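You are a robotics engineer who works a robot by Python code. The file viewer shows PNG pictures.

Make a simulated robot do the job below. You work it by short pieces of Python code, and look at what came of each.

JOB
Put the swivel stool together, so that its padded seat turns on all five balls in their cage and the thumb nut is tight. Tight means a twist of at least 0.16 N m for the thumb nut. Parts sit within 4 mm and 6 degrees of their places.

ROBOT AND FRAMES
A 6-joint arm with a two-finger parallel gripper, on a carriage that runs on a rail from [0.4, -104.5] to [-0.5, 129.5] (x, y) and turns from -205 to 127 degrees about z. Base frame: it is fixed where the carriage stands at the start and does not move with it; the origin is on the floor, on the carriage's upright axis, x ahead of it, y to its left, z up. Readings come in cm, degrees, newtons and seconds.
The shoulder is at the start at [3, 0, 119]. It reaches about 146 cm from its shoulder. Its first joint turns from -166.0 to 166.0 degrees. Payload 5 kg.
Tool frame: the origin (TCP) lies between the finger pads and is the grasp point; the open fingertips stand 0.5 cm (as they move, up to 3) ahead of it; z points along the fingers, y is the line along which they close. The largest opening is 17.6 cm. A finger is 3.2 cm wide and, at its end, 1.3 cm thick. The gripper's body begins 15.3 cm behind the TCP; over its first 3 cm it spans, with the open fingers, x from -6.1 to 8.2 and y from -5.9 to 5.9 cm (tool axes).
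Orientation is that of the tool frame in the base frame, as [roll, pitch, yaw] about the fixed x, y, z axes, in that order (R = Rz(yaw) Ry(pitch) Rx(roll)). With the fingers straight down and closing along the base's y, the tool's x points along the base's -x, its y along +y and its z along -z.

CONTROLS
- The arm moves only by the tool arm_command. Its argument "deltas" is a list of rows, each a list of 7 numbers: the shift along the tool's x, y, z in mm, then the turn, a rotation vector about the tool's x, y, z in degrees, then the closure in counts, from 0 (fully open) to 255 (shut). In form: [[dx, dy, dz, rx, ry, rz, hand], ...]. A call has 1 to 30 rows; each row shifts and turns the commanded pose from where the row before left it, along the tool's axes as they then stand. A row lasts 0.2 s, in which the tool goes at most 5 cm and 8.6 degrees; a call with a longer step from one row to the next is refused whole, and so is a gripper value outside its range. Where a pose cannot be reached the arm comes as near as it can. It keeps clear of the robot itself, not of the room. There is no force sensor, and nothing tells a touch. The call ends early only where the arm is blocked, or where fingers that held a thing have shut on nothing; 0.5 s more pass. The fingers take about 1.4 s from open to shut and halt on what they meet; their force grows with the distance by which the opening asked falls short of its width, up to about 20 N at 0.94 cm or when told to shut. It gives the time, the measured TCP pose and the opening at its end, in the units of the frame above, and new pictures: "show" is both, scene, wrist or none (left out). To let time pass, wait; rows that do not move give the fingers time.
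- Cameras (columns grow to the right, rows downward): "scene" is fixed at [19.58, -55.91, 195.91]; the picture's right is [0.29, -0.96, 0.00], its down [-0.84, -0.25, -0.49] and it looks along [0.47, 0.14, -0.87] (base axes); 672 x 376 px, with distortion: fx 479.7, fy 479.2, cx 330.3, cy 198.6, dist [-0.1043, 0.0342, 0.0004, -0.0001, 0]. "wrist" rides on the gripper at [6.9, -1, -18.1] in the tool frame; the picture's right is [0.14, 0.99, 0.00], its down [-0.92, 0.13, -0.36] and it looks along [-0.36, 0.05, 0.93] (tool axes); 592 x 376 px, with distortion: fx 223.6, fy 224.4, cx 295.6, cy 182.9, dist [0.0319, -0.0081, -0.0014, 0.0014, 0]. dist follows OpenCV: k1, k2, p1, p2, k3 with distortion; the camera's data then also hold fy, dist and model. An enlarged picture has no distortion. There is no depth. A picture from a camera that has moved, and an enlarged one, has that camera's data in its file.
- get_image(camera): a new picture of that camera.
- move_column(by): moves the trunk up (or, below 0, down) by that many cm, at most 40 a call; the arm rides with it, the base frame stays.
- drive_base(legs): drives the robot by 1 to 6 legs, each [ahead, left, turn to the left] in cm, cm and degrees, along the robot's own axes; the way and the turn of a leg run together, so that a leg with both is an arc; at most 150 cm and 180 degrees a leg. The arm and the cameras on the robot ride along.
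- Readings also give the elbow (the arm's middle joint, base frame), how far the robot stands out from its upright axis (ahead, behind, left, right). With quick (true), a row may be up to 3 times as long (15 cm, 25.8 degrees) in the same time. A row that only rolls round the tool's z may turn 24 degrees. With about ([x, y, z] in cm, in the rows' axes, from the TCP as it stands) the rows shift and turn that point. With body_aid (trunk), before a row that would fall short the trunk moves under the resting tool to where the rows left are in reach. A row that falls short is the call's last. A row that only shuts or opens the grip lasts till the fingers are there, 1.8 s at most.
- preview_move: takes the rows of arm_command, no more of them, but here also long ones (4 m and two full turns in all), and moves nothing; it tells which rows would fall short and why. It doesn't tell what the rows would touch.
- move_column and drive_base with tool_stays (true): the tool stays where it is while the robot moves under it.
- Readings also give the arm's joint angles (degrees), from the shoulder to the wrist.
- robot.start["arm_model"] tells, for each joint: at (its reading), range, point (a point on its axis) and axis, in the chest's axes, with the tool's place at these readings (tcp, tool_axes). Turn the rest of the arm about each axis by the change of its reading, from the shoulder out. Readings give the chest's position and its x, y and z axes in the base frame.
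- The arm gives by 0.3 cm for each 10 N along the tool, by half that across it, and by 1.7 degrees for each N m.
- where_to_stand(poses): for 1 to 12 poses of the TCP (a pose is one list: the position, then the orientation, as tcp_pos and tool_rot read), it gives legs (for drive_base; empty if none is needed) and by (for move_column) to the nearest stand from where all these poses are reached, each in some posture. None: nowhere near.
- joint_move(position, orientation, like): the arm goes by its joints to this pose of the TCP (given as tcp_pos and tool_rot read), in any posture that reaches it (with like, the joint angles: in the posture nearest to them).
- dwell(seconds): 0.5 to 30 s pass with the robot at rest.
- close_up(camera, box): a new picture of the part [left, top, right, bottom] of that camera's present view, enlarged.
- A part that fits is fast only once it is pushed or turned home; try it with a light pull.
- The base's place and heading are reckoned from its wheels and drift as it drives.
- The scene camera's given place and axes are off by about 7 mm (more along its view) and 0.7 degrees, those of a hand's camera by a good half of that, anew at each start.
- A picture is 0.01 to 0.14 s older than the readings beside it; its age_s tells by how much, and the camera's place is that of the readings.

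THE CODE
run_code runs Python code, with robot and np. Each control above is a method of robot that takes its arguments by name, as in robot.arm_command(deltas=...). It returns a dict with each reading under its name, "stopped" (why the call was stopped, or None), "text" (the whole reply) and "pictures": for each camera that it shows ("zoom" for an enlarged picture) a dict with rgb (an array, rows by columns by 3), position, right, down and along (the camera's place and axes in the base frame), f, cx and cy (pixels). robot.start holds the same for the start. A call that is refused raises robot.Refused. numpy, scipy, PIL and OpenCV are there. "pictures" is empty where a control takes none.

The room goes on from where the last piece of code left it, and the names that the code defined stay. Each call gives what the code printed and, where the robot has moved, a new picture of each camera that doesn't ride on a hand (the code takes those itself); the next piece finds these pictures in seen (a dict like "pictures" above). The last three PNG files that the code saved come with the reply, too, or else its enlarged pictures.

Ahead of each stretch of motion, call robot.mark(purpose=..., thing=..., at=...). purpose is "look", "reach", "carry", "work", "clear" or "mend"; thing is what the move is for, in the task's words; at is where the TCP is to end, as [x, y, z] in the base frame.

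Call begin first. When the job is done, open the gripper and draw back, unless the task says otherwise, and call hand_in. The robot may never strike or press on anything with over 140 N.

Request:
begin()

```text
The code runs in /workdir/runs/start0.
clock: 0.0
tcp_pos: [14.91, -61.35, 119.52]
tool_rot: [-180.0, 0.1, -180.0]
finger_gap: 17.59
joint angles: [78.9, 17.4, 0.0, 112.7, 0.0, 49.9, -78.9]
elbow: [7.3, -23.35, 179.38]
trunk travel left (down, up): [-15.7, 19.3]
robot x, y, heading: [-0.15, 0.4, 0.3]
stands out: [24.7, 24.7, 152.6, 127.5]
chest position: [0.03, -0.02, 118.86]
chest axes: [[1.0, 0.0, 0.0], [0.0, 1.0, 0.0], [0.0, 0.0, 1.0]]
at 0 s; pictures: scene
```

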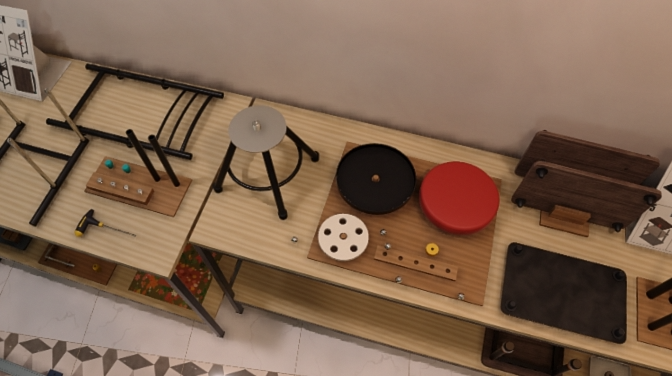

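```python
print(robot.start.keys())
for k,v in robot.start.items():
    if k not in('pictures',): print(k, v)
p=robot.start['pictures']['scene']
print({k:v for k,v in p.items() if k!='rgb'})
from PIL import Image
def zoom(cam,box,name):
    r=robot.close_up(camera=cam,box=box)
    z=r['pictures']['zoom']
    Image.fromarray(z['rgb']).save(name)
    print(name,z['rgb'].shape,{k:v for k,v in z.items() if k!='rgb'})
    return z
z1=zoom('scene',[190,90,350,250],'z1.png')
z2=zoom('scene',[300,130,510,250],'z2.png')
z3=zoom('scene',[280,200,490,320],'z3.png')
```

```text
dict_keys(['stopped', 'text', 'clock', 'tcp_pos', 'tool_rot', 'finger_gap', 'joint angles', 'elbow', 'trunk travel left (down, up)', 'robot x, y, heading', 'stands out', 'chest position', 'chest axes', 'pictures', 'arm_model'])
stopped None
text clock: 0.0
tcp_pos: [14.91, -61.35, 119.52]
tool_rot: [-180.0, 0.1, -180.0]
finger_gap: 17.59
joint angles: [78.9, 17.4, 0.0, 112.7, 0.0, 49.9, -78.9]
elbow: [7.3, -23.35, 179.38]
trunk travel left (down, up): [-15.7, 19.3]
robot x, y, heading: [-0.15, 0.4, 0.3]
stands out: [24.7, 24.7, 152.6, 127.5]
chest position: [0.03, -0.02, 118.86]
chest axes: [[1.0, 0.0, 0.0], [0.0, 1.0, 0.0], [0.0, 0.0, 1.0]]
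clock 0.0
tcp_pos [14.91, -61.35, 119.52]
tool_rot [-180.0, 0.1, -180.0]
finger_gap 17.59
joint angles [78.9, 17.4, 0.0, 112.7, 0.0, 49.9, -78.9]
elbow [7.3, -23.35, 179.38]
trunk travel left (down, up) [-15.7, 19.3]
robot x, y, heading [-0.15, 0.4, 0.3]
stands out [24.7, 24.7, 152.6, 127.5]
chest position [0.03, -0.02, 118.86]
chest axes [[1.0, 0.0, 0.0], [0.0, 1.0, 0.0], [0.0, 0.0, 1.0]]
arm_model {'at': [78.93, 17.37, 0.0, 112.72, 0.0, 49.91, -78.93], 'range': [[-164.0, 164.0], [-84.0, 118.0], [0.0, 0.0], [2.0, 147.0], [-164.0, 164.0], [-115.0, 115.0], [-172.0, 172.0]], 'point': [[3.0, 0.0, -17.8], [3.0, 0.0, 0.0], [4.12, -5.71, 18.6], [7.55, -23.25, 60.65], [10.31, -37.39, 54.4], [15.01, -61.41, 33.81], [15.01, -61.41, 26.81]], 'axis': [[0.0, 0.0, -1.0], [0.9814, 0.192, 0.0], [0.0, 0.0, 0.0], [0.9814, 0.192, 0.0], [0.1469, -0.7508, -0.6439], [0.9814, 0.192, 0.0], [0.0, 0.0, -1.0]], 'slides': [False, False, False, False, False, False, False], 'tcp': [15.01, -61.41, 0.51], 'tool_axes': [[-1.0, 0.0, 0.0], [0.0, 1.0, 0.0], [0.0, 0.0, -1.0]]}
{'position': array([ 19.58, -55.91, 195.91]), 'right': array([ 0.2897, -0.9571,  0.    ]), 'down': array([-0.8364, -0.2532, -0.4861]), 'along': array([ 0.4653,  0.1408, -0.8739]), 'f': 479.7, 'cx': 330.3, 'cy': 198.6, 'fy': 479.2, 'dist': array([-1.043e-01,  3.420e-02,  4.000e-04, -1.000e-04,  0.000e+00]), 'model': 'radial', 'age_s': 0.094}
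z1.png (378, 672, 3) {'position': array([ 19.58, -55.91, 195.91]), 'right': array([ 0.2897, -0.9571,  0.    ]), 'down': array([-0.8364, -0.2532, -0.4861]), 'along': array([ 0.4653,  0.1408, -0.8739]), 'f': 1116.4, 'cx': 478.5, 'cy': 256.7, 'age_s': 0.094}
z2.png (378, 672, 3) {'position': array([ 19.58, -55.91, 195.91]), 'right': array([ 0.2897, -0.9571,  0.    ]), 'down': array([-0.8364, -0.2532, -0.4861]), 'along': array([ 0.4653,  0.1408, -0.8739]), 'f': 1482.7, 'cx': 100.4, 'cy': 215.9, 'age_s': 0.094}
z3.png (378, 672, 3) {'position': array([ 19.58, -55.91, 195.91]), 'right': array([ 0.2897, -0.9571,  0.    ]), 'down': array([-0.8364, -0.2532, -0.4861]), 'along': array([ 0.4653,  0.1408, -0.8739]), 'f': 1480.6, 'cx': 163.1, 'cy': -4.3, 'age_s': 0.094}
at 0 s; pictures: z1.png, z2.png, z3.png
```

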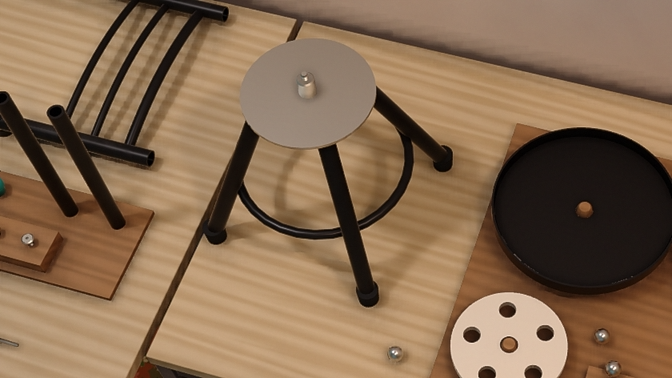

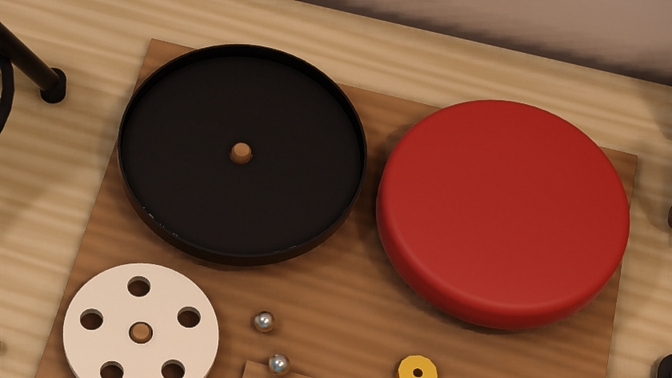

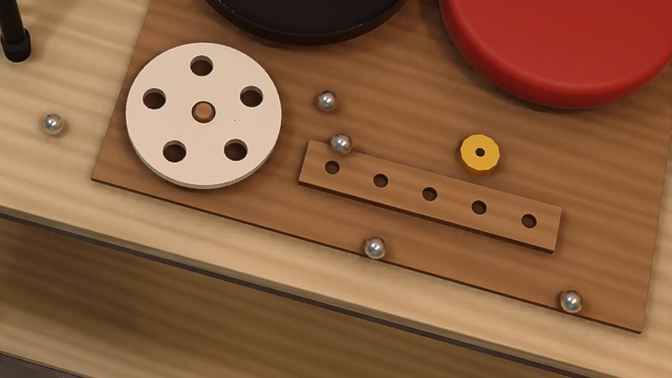

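```python
z4=zoom('scene',[222,100,292,160],'z1.png')
z5=zoom('scene',[400,225,470,275],'z2.png')
z6=zoom('scene',[600,140,672,260],'z3.png')
```

```text
z1.png (378, 672, 3) {'position': array([ 19.58, -55.91, 195.91]), 'right': array([ 0.2897, -0.9571,  0.    ]), 'down': array([-0.8364, -0.2532, -0.4861]), 'along': array([ 0.4653,  0.1408, -0.8739]), 'f': 2972.1, 'cx': 793.5, 'cy': 617.5, 'age_s': 0.094}
z2.png (378, 672, 3) {'position': array([ 19.58, -55.91, 195.91]), 'right': array([ 0.2897, -0.9571,  0.    ]), 'down': array([-0.8364, -0.2532, -0.4861]), 'along': array([ 0.4653,  0.1408, -0.8739]), 'f': 3563.3, 'cx': -448.5, 'cy': -196.6, 'age_s': 0.094}
z3.png (378, 672, 3) {'position': array([ 19.58, -55.91, 195.91]), 'right': array([ 0.2897, -0.9571,  0.    ]), 'down': array([-0.8364, -0.2532, -0.4861]), 'along': array([ 0.4653,  0.1408, -0.8739]), 'f': 1433.0, 'cx': -460.9, 'cy': 184.6, 'age_s': 0.094}
at 0 s; pictures: z1.png, z2.png, z3.png
```

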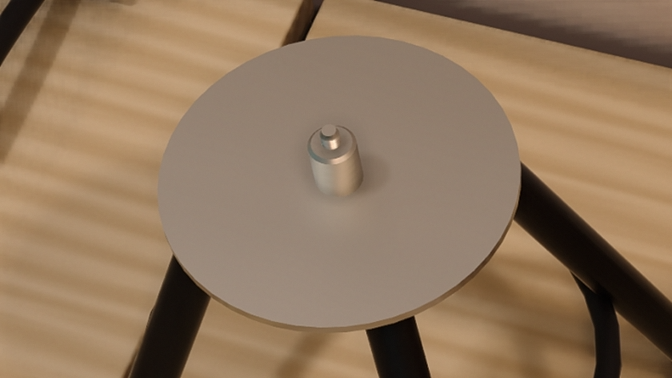

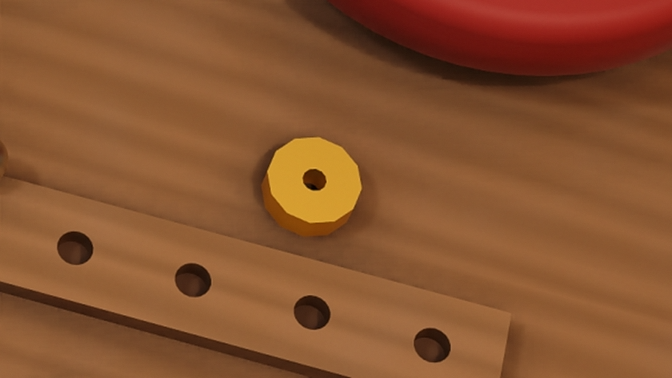

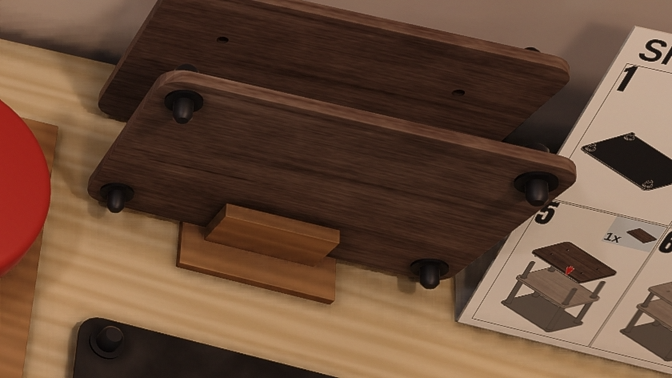

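```python
r=robot.get_image(camera='wrist')
w=r['pictures']['wrist']
Image.fromarray(w['rgb']).save('w.png')
print({k:v for k,v in w.items() if k!='rgb'})
z7=zoom('scene',[0,0,80,110],'z2.png')
z8=zoom('scene',[305,200,395,270],'z3.png')
```

```text
{'position': array([  8.21, -62.44, 137.65]), 'right': array([-1.386e-01,  9.903e-01, -7.000e-04]), 'down': array([0.923 , 0.1294, 0.3623]), 'along': array([ 0.3589,  0.0496, -0.932 ]), 'f': 223.6, 'cx': 295.6, 'cy': 182.9, 'fy': 224.4, 'dist': array([ 0.0319, -0.0081, -0.0014,  0.0014,  0.    ]), 'model': 'radial', 'age_s': 0.102}
z2.png (378, 672, 3) {'position': array([ 19.58, -55.91, 195.91]), 'right': array([ 0.2897, -0.9571,  0.    ]), 'down': array([-0.8364, -0.2532, -0.4861]), 'along': array([ 0.4653,  0.1408, -0.8739]), 'f': 1514.1, 'cx': 1196.9, 'cy': 666.5, 'age_s': 0.094}
z3.png (378, 672, 3) {'position': array([ 19.58, -55.91, 195.91]), 'right': array([ 0.2897, -0.9571,  0.    ]), 'down': array([-0.8364, -0.2532, -0.4861]), 'along': array([ 0.4653,  0.1408, -0.8739]), 'f': 2575.3, 'cx': 229.5, 'cy': -7.9, 'age_s': 0.094}
at 0 s; pictures: w.png, z2.png, z3.png
```

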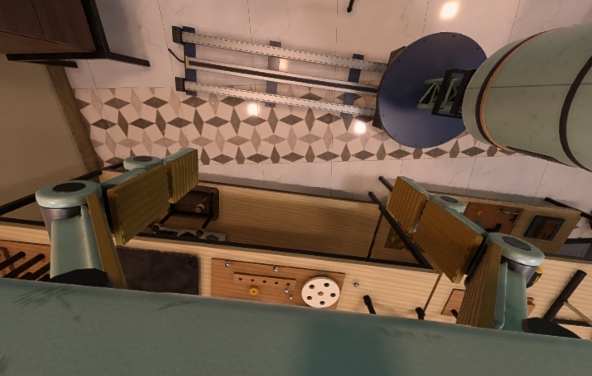

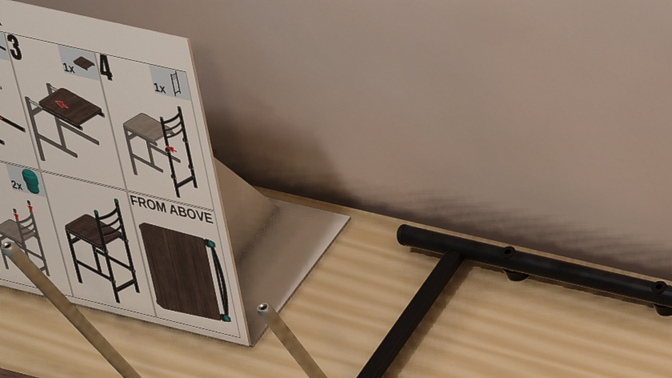

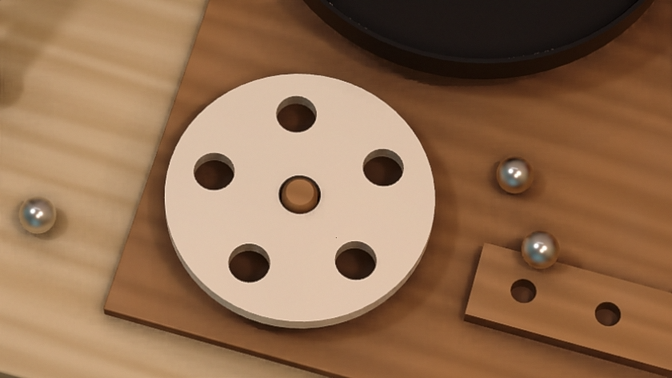

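```python
zw1=zoom('wrist',[270,260,370,316],'z1.png')
zw2=zoom('wrist',[205,250,305,306],'z2.png')
```

```text
z1.png (380, 592, 3) {'position': array([  8.21, -62.44, 137.65]), 'right': array([-1.386e-01,  9.903e-01, -7.000e-04]), 'down': array([0.923 , 0.1294, 0.3623]), 'along': array([ 0.3589,  0.0496, -0.932 ]), 'f': 1331.7, 'cx': 152.0, 'cy': -429.6, 'age_s': 0.102}
z2.png (380, 592, 3) {'position': array([  8.21, -62.44, 137.65]), 'right': array([-1.386e-01,  9.903e-01, -7.000e-04]), 'down': array([0.923 , 0.1294, 0.3623]), 'along': array([ 0.3589,  0.0496, -0.932 ]), 'f': 1329.6, 'cx': 536.3, 'cy': -370.4, 'age_s': 0.102}
at 0 s; pictures: z1.png, z2.png
```

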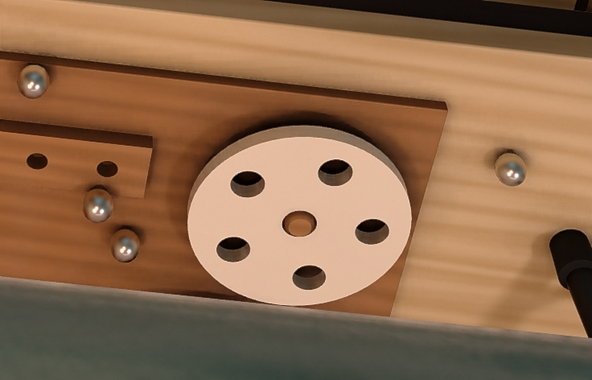

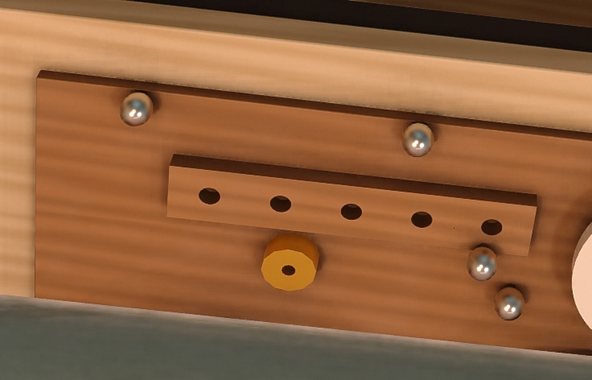

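```python
import cv2
from scipy.spatial.transform import Rotation as Rot
np.set_printoptions(precision=2,suppress=True,linewidth=160)
def ray(c,u,v):
    if 'dist' in c and c['dist'] is not None:
        K=np.array([[c['f'],0,c['cx']],[0,c.get('fy',c['f']),c['cy']],[0,0,1]])
        x,y=cv2.undistortPoints(np.array([[[u,v]]],float),K,np.array(c['dist'],float))[0,0]
    else:
        x=(u-c['cx'])/c['f']; y=(v-c['cy'])/c['f']
    d=x*np.array(c['right'])+y*np.array(c['down'])+np.array(c['along'])
    return np.array(c['position'],float), d/np.linalg.norm(d)
def tri(obs):
    A=np.zeros((3,3));b=np.zeros(3)
    rs=[ray(*o) for o in obs]
    for o,d in rs:
        M=np.eye(3)-np.outer(d,d);A+=M;b+=M@o
    p=np.linalg.solve(A,b)
    return p,[float(np.linalg.norm(np.cross(p-o,d))) for o,d in rs]
def onz(c,u,v,z):
    o,d=ray(c,u,v); return o+d*(z-o[2])/d[2]
def proj(c,P):
    q=np.array(P,float)-c['position']
    X=np.array([q@c['right'],q@c['down'],q@c['along']])
    if 'dist' in c:
        K=np.array([[c['f'],0,c['cx']],[0,c.get('fy',c['f']),c['cy']],[0,0,1]])
        return cv2.projectPoints(X[None],np.zeros(3),np.zeros(3),K,np.array(c['dist'],float))[0][0,0]
    return np.array([c['cx']+c['f']*X[0]/X[2],c['cy']+c['f']*X[1]/X[2]])
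T={
'ballA':[(z8,37,215),(zw1,510,169)],
'ballB':[(z8,514,175),(zw1,125,245)],
'ballC':[(z8,539,249),(zw1,98,205)],
'ballD':[(z3,375,248),(zw1,33,81)],
'ballE':[(z3,571,301),(zw2,136,108)],
'peg':[(z8,299,191),(zw1,299,226)],
'h1':[(z8,296,114),(zw1,309,277)],
'h2':[(z8,383,167),(zw1,233,249)],
'h3':[(z8,355,260),(zw1,247,184)],
'h4':[(z8,249,262),(zw1,335,172)],
'h5':[(z8,213,171),(zw1,372,231)],
'corner':[(z8,104,310),(zw1,447,109)],
'corner2':[(z3,642,330),(zw2,37,78)],
'nut':[(z5,314,180),(zw2,288,270)],
}
for k,o in T.items(): print(k,*tri(o))
```

```text
ballA [ 69.38 -30.87  73.55] [0.4514486855155585, 0.4514486855155448]
ballB [ 78.26 -54.01  74.34] [0.39555238767692064, 0.39555238767694]
ballC [ 74.11 -56.23  75.36] [0.38884255822263347, 0.388842558222628]
ballD [ 65.81 -61.24  74.59] [0.34802086969623175, 0.3480208696962449]
ballE [ 66.03 -78.06  74.42] [0.31198353112063937, 0.3119835311206603]
peg [ 73.56 -43.75  75.79] [0.4401716324868277, 0.4401716324868382]
h1 [ 77.78 -42.36  75.68] [0.4226280374557254, 0.4226280374557268]
h2 [ 76.13 -47.48  75.69] [0.4071352204186535, 0.4071352204186502]
h3 [ 70.69 -47.5   75.79] [0.4175736103647598, 0.41757361036477714]
h4 [ 69.09 -42.38  75.69] [0.40249574322395953, 0.40249574322398707]
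h5 [ 73.43 -39.19  75.69] [0.43874924738852006, 0.4387492473884997]
corner [ 65.39 -35.8   73.42] [0.41153675556029257, 0.411536755560294]
corner2 [ 65.7  -84.35  73.23] [0.2600011448312899, 0.2600011448312919]
nut [ 77.08 -68.15  74.72] [0.35237124607250964, 0.35237124607247783]
at 0 s; pictures: none, as the robot has not moved
```

```python
def bright(z,name,g=0.5):
    im=(255*(z['rgb']/255.)**g).astype(np.uint8); Image.fromarray(im).resize((im.shape[1]*2,im.shape[0]*2),Image.LANCZOS).save(name)
zp=zoom('scene',[325,135,425,225],'z1.png'); bright(zp,'z1.png')
zc=zoom('scene',[410,155,510,245],'z2.png'); bright(zc,'z2.png',0.7)
zc2=zoom('scene',[380,185,480,245],'z3.png'); bright(zc2,'z3.png',0.5)
```

```text
z1.png (378, 672, 3) {'position': array([ 19.58, -55.91, 195.91]), 'right': array([ 0.29, -0.96,  0.  ]), 'down': array([-0.84, -0.25, -0.49]), 'along': array([ 0.47,  0.14, -0.87]), 'f': 1998.2, 'cx': 148.6, 'cy': 266.9, 'age_s': 0.094}
z2.png (378, 672, 3) {'position': array([ 19.58, -55.91, 195.91]), 'right': array([ 0.29, -0.96,  0.  ]), 'down': array([-0.84, -0.25, -0.49]), 'along': array([ 0.47,  0.14, -0.87]), 'f': 1980.4, 'cx': -205.7, 'cy': 182.9, 'age_s': 0.094}
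z3.png (378, 672, 3) {'position': array([ 19.58, -55.91, 195.91]), 'right': array([ 0.29, -0.96,  0.  ]), 'down': array([-0.84, -0.25, -0.49]), 'along': array([ 0.47,  0.14, -0.87]), 'f': 2980.9, 'cx': -288.8, 'cy': 85.7, 'age_s': 0.094}
at 0 s; pictures: z1.png, z2.png, z3.png
```

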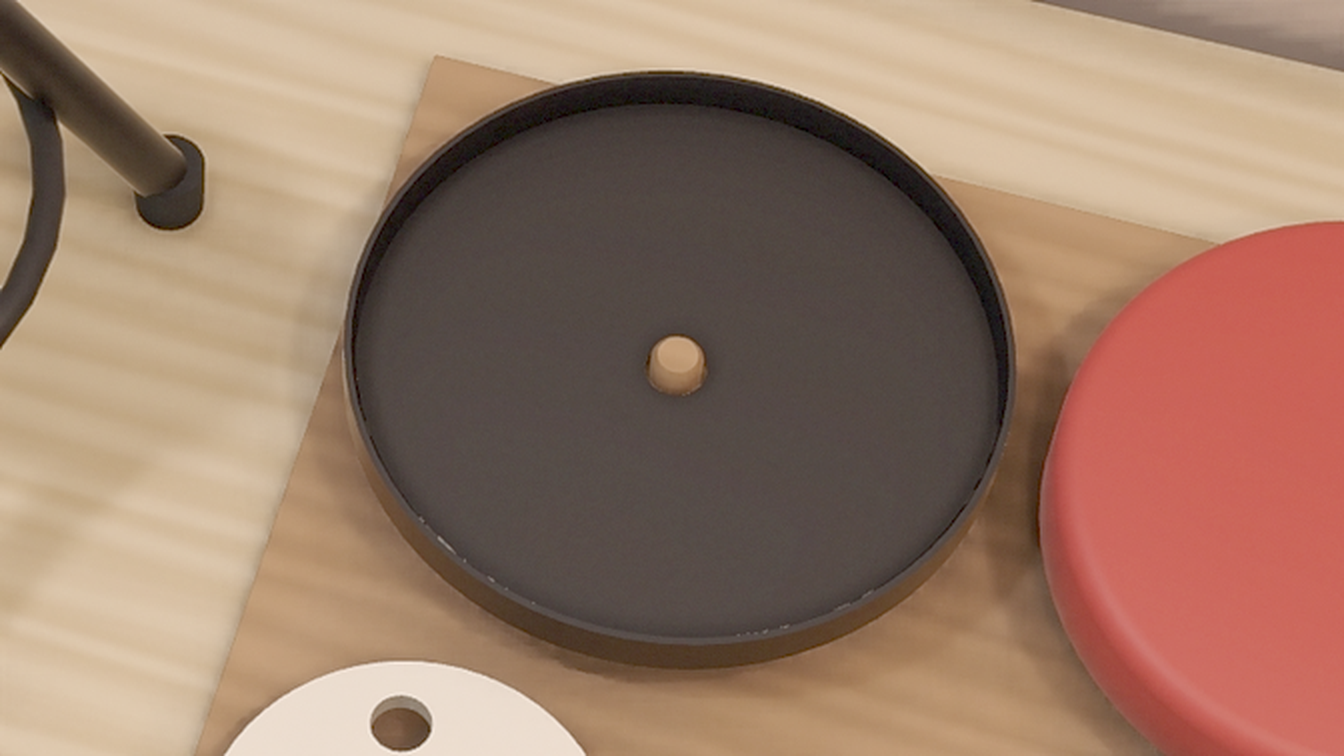

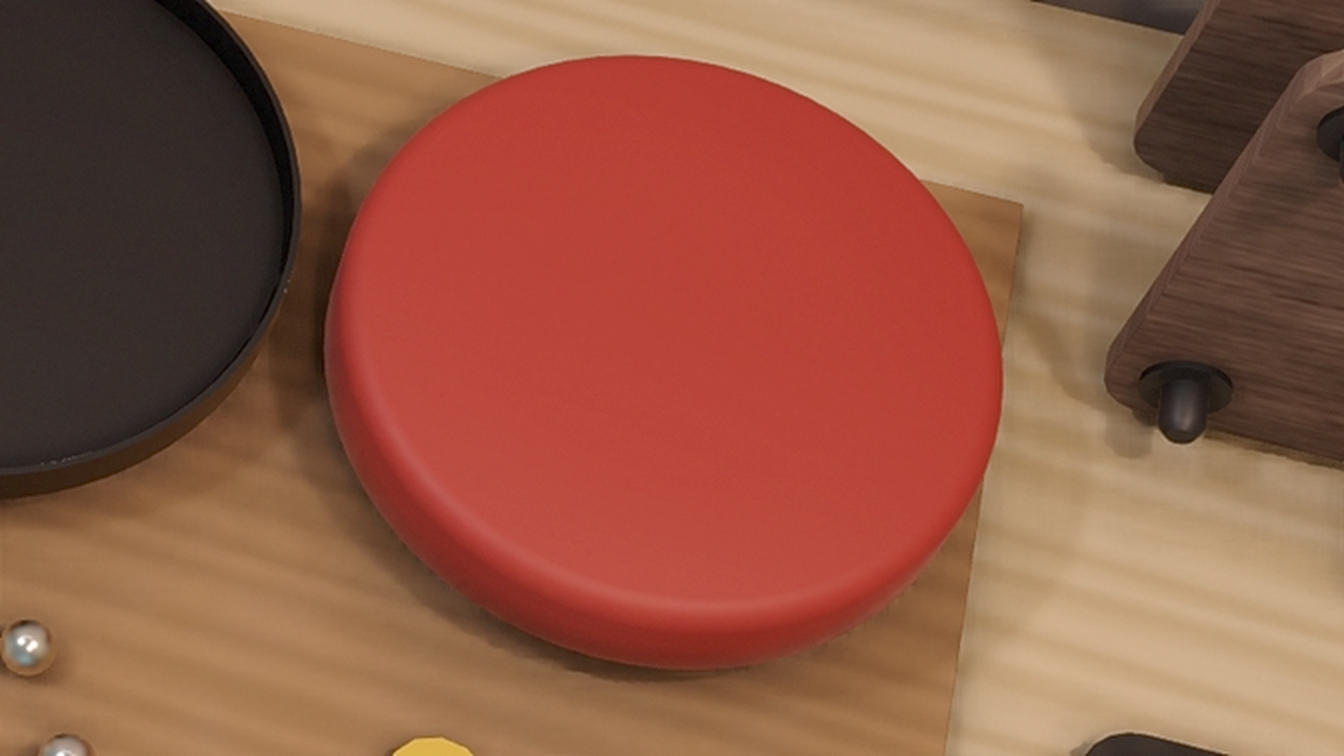

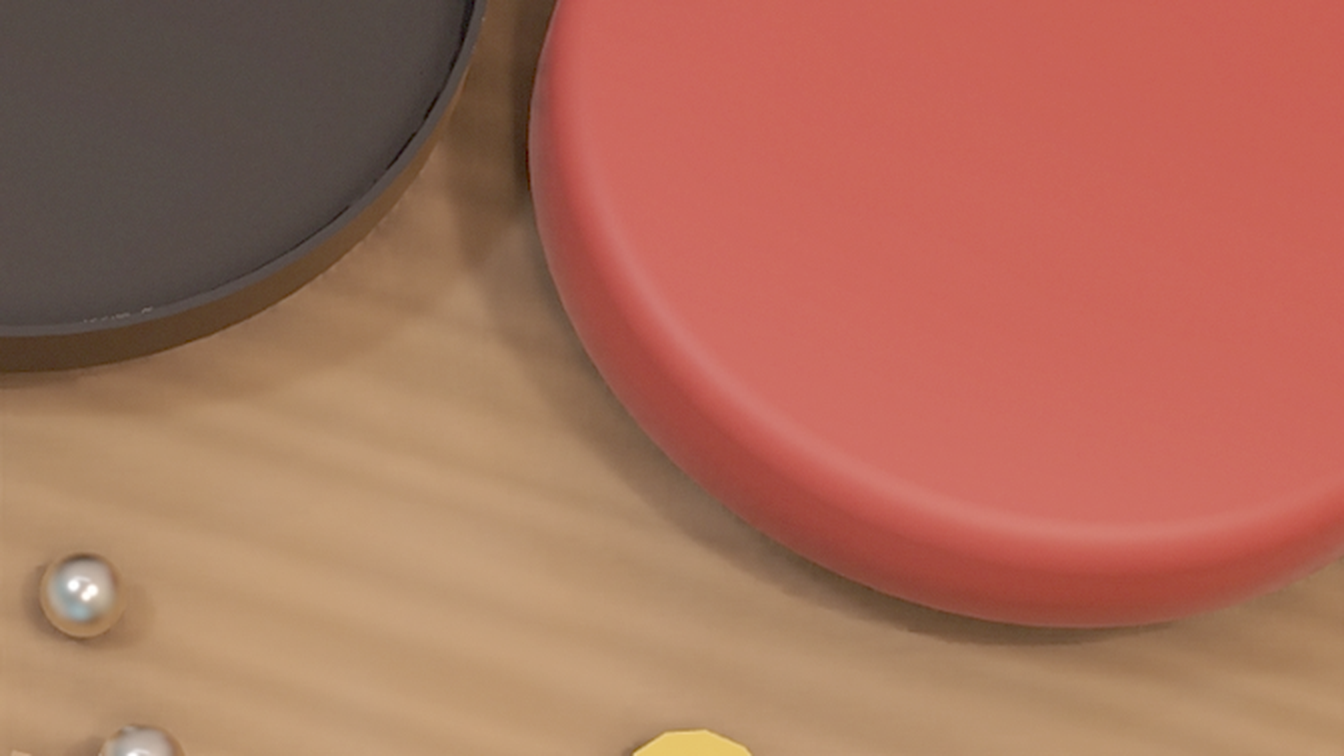

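```python
zt=72.8
F=[onz(z1,216,238,zt),onz(z1,368,298,zt),onz(z1,442,163,zt)]
print(F,[np.linalg.norm(F[i]-F[j]) for i,j in[(0,1),(1,2),(0,2)]])
C=(F[0]+F[2])/2;print(C)
for z in [92,95,98,100,102]:
    print(z,onz(z4,339,181,z),np.linalg.norm(onz(z4,158,190,z)-onz(z4,520,172,z)))
for z in [75,77,79]:
    print('pan',z,onz(zp,338,183,z),np.linalg.norm(onz(zp,172,172,z)-onz(zp,508,182,z)))
    print('cush',z,onz(zc,337,165,z),np.linalg.norm(onz(zc,163,170,z)-onz(zc,501,190,z)))
print(robot.where_to_stand(poses=[[73.5,-43.7,75,180,0,180],[66,-78,74,180,0,180],[88,-18,105,180,0,180],[69,-31,73.5,180,0,180]])['text'])
```

```text
[array([78.05, -3.28, 72.8 ]), array([ 75.58, -24.69,  72.8 ]), array([ 97.31, -27.34,  72.8 ])] [np.float64(21.54958957744313), np.float64(21.89532163637178), np.float64(30.81628669719988)]
[ 87.68 -15.31  72.8 ]
92 [ 90.   -13.91  92.  ] 15.728294312182639
95 [ 87.96 -15.13  95.  ] 15.274200548959193
98 [ 85.93 -16.34  98.  ] 14.820106785735758
100 [ 84.58 -17.15 100.  ] 14.517377610253464
102 [ 83.22 -17.95 102.  ] 14.214648434771155
pan 75 [ 94.36 -47.31  75.  ] 23.83746663988608
cush 75 [ 96.37 -72.48  75.  ] 23.476093905037256
pan 77 [ 93.13 -47.45  77.  ] 23.443165645098453
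cush 77 [ 95.1  -72.21  77.  ] 23.08777045941593
pan 79 [ 91.89 -47.59  79.  ] 23.04886465031083
cush 79 [ 93.83 -71.94  79.  ] 22.699447013794593
legs: [[0.06, -14.59, 0.0]]
by: 0.0
at 0 s; pictures: scene
```

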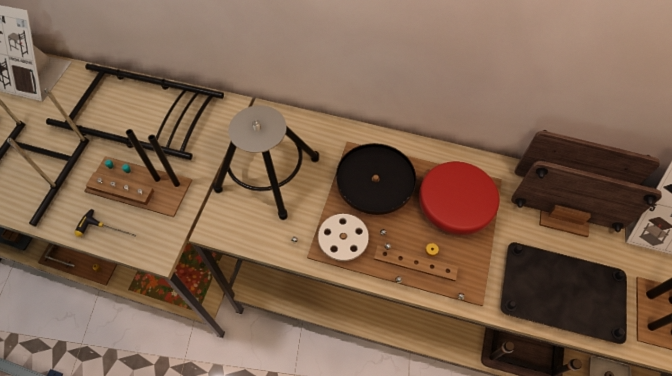

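```python
from scipy.spatial.transform import Slerp
from scipy.optimize import least_squares
def Rm(rpy): return Rot.from_euler('xyz',rpy,degrees=True).as_matrix()
def rpy(R): return Rot.from_matrix(R).as_euler('xyz',degrees=True)
def Rz(a): return Rot.from_euler('z',a,degrees=True).as_matrix()
RD=np.diag([-1.,1,-1])
def down(yaw): return Rz(yaw)@RD
S={'p':np.array(robot.start['tcp_pos'],float),'R':Rm(robot.start['tool_rot']),'g':0,'last':robot.start}
def rows_for(poses,p=None,R=None):
    p=S['p'].copy() if p is None else p; R=S['R'].copy() if R is None else R
    rows=[]
    for q,Q,g in poses:
        d=R.T@(np.array(q)-p)*10; rv=Rot.from_matrix(R.T@Q).as_rotvec(degrees=True)
        rows.append([*map(float,d),*map(float,rv),float(g)]); p=np.array(q,float);R=Q
    return rows
def path(wps,v=4.0,w=7.0,blend=4.0,nmin=2):
    """wps: list of (pos,R,grip); corners rounded, eased in and out"""
    P=[S['p']]+[np.array(a[0],float) for a in wps]; Rs=[S['R']]+[a[1] for a in wps]; G=[S['g']]+[a[2] for a in wps]
    L=[max(np.linalg.norm(P[i+1]-P[i])/v,np.degrees(Rot.from_matrix(Rs[i].T@Rs[i+1]).magnitude())/w,1e-3) for i in range(len(wps))]
    t=np.r_[0,np.cumsum(L)]; sl=Slerp(t,Rot.from_matrix(np.array(Rs))); P=np.array(P)
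    lin=lambda s:np.array([np.interp(s,t,P[:,k]) for k in range(3)])
    def pos(s):
        for i in range(1,len(t)-1):
            b=min(blend/v,L[i-1]*.5,L[i]*.5)
            if abs(s-t[i])<b:
                u=(s-t[i]+b)/(2*b); return (1-u)**2*lin(t[i]-b)+2*u*(1-u)*P[i]+u*u*lin(t[i]+b)
        return lin(s)
    n=max(nmin,int(np.ceil(t[-1]))); 
    while True:
        sp=np.minimum(1,np.minimum(np.arange(1,n+1),np.arange(n,0,-1))/3.)
        if sp.sum()>=t[-1]: break
        n+=1
    ss=np.minimum(np.cumsum(sp)/sp.sum()*t[-1],t[-1])
    return [(pos(s),sl(s).as_matrix(),round(float(np.interp(s,t,G)))) for s in ss]
LOG=[]
def run(poses,show='none',**kw):
    for i in range(0,len(poses),30):
        ch=poses[i:i+30]
        r=robot.arm_command(deltas=rows_for(ch),show=show,**kw)
        S['p'],S['R'],S['g']=np.array(ch[-1][0],float),ch[-1][1],ch[-1][2]; S['last']=r
        e=np.array(r['tcp_pos'])-S['p']; er=Rot.from_matrix(Rm(r['tool_rot'])@S['R'].T).as_rotvec(degrees=True)
        LOG.append((S['p'].copy(),S['R'].copy(),S['g'],r))
        print('t',r['clock'],'tcp',r['tcp_pos'],'rot',r['tool_rot'],'gap',r['finger_gap'],'g',S['g'],'err',e,er,'q',r['joint angles'],'stopped',r['stopped'])
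        if r['stopped']: print(r['text']); break
    return r
def prev(poses):
    r=robot.preview_move(deltas=rows_for(poses)); print(r['text']); return r
V={}
def snap(name,box=None,cam='wrist',save=None,g=1.0,scale=2):
    r=robot.get_image(camera=cam) if box is None else robot.close_up(camera=cam,box=[int(round(b)) for b in box])
    c=r['pictures'][cam if box is None else 'zoom']
    c['cam']=cam; c['tp']=np.array(S['last']['tcp_pos'],float); c['tR']=Rm(S['last']['tool_rot']); c['cp']=S['p'].copy(); c['cR']=S['R'].copy(); c['gap']=S['last']['finger_gap']; c['stop']=len(LOG)
    V[name]=c
    if save:
        im=(255*(c['rgb']/255.)**g).astype(np.uint8)
        Image.fromarray(im).resize((im.shape[1]*scale,im.shape[0]*scale),Image.LANCZOS).save(save)
    return c
snap('f0L',[130,135,230,215],save='z1.png')
snap('f0R',[360,165,460,245],save='z2.png')
prev([([66,-78,76],down(-40),200),([77,-68,76],down(-40),200),([87.7,-15.3,104],down(-10),200),([82,-47,77],down(-90),200)])
```

```text
every row is in reach
at 0 s; pictures: scene, z1.png, z2.png
```

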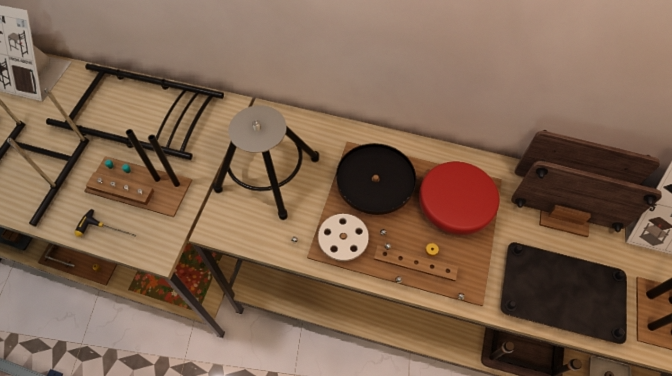

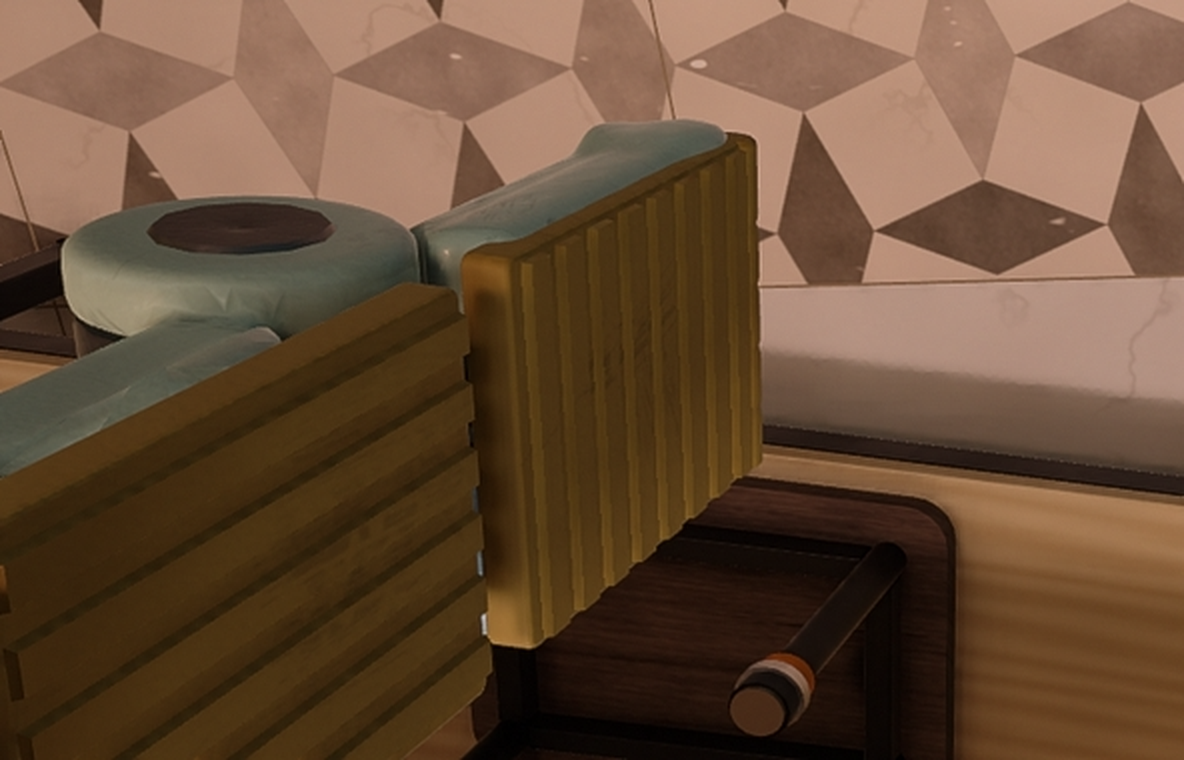

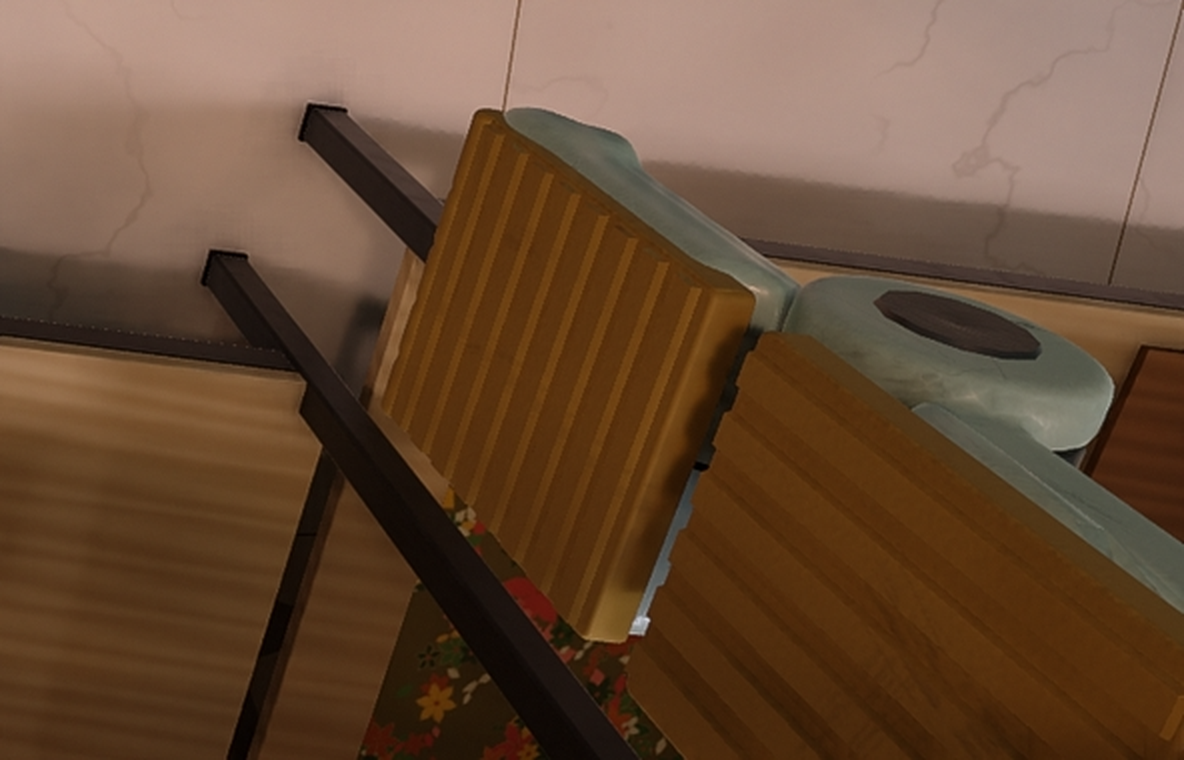

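```python
def h(u): return (u+.5)/2-.5
def toolray(c,u,v):
    o,d=ray(c,u,v); return c['tR'].T@(o-c['tp']), c['tR'].T@d
def tplane(c,u,v,ax,val):
    o,d=toolray(c,u,v); return o+d*(val-o[ax])/d[ax]
for n,y,pts in[('f0L',-8.8,[(755,138),(762,460),(520,258),(535,646)]),('f0R',8.8,[(476,112),(380,408),(708,290),(583,638)])]:
    for u,v in pts: print(n,tplane(V[n],h(u),h(v),1,y))
c=V['f0L']
np.set_printoptions(precision=4)
print(c['tR'].T@(c['position']-c['tp']),c['tR'].T@c['right'],c['tR'].T@c['down'],c['tR'].T@c['along'])
np.set_printoptions(precision=2)
```

```text
f0L [ 1.27 -8.8   0.79]
f0L [-1.88 -8.8   0.82]
f0L [ 1.33 -8.8  -3.35]
f0L [-1.73 -8.8  -3.46]
f0R [1.24 8.8  0.81]
f0R [-1.91  8.8   0.83]
f0R [ 1.29  8.8  -3.35]
f0R [-1.79  8.8  -3.41]
[  6.6683  -1.09   -18.1417] [0.1386 0.9903 0.0005] [-0.9236  0.1294 -0.3607] [-0.3573  0.0496  0.9326]
at 0 s; pictures: none, as the robot has not moved
```

```python
S['p']=np.array([15.02,-61.40,119.48]); S['R']=down(0)
robot.mark(purpose='reach',thing='ball cage',at=[73.5,-43.7,76.0])
r=run(path([([50,-51,110],down(0),5),([66,-46,101],down(0),10)],blend=8))
snap('a0',save='w.png')
```

```text
t 4.0 tcp [65.96, -46.05, 101.12] rot [-179.8, 0.0, 179.8] gap 16.97 g 10 err [-0.04 -0.05  0.12] [-0.2  0.  -0.2] q [36.0, 38.4, 0.0, 100.8, -0.4, 40.8, -35.5] stopped None
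at 4 s; pictures: scene, w.png
```

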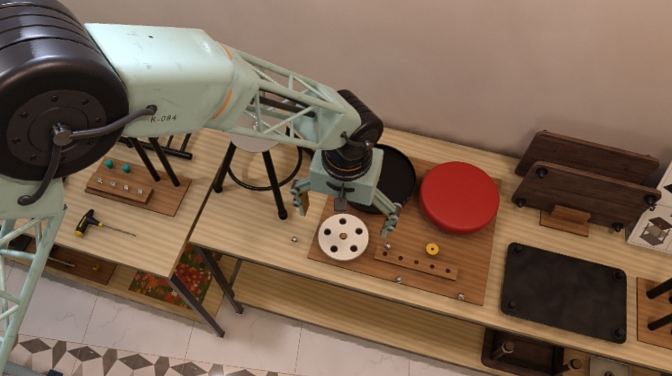

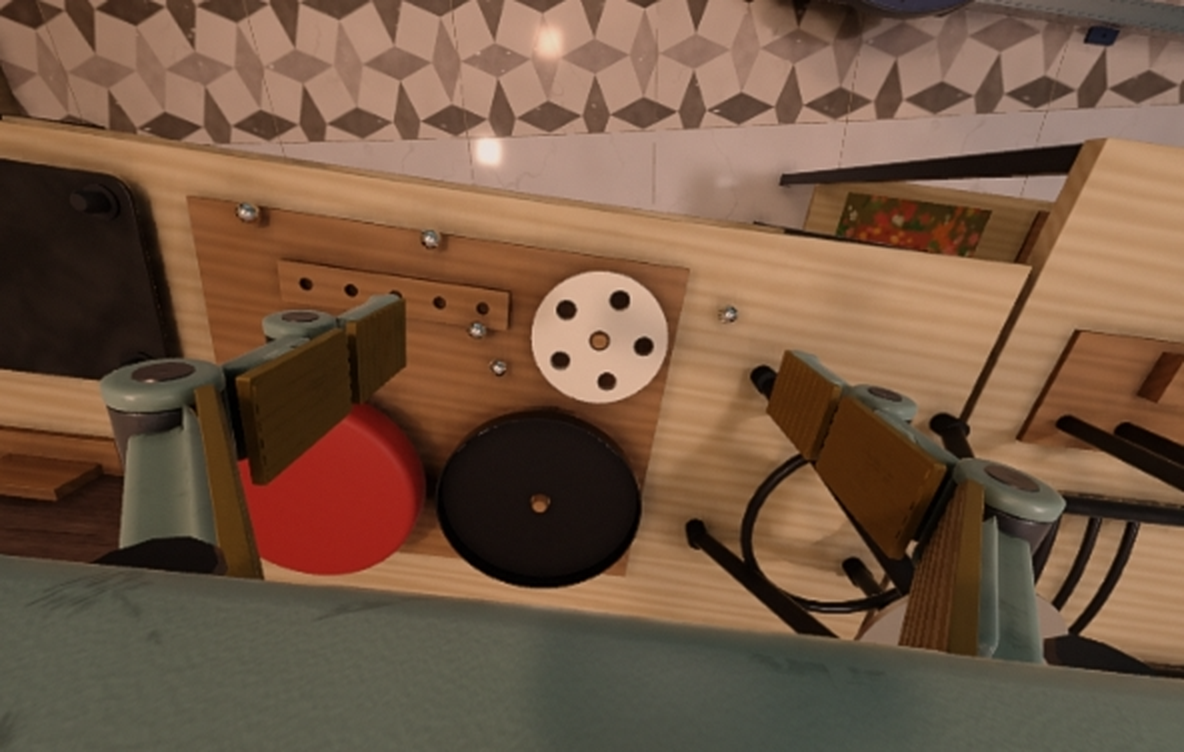

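```python
snap('a1',[232,130,382,206],save='z1.png')
snap('a2',[85,90,265,200],save='z2.png')
snap('a3',[120,190,330,300],save='z3.png',g=0.55)
snap('a4',[250,130,350,206]); snap('a5',[205,195,335,300]); snap('a6',[110,195,230,295])
snap('s1',[285,160,410,270],cam='scene')
print(V['a0']['position'],V['a1']['position'],V['a2']['position'])
```

```text
[ 59.12 -46.93 119.26] [ 59.12 -46.93 119.26] [ 59.12 -46.93 119.26]
at 4 s; pictures: z1.png, z2.png, z3.png
```

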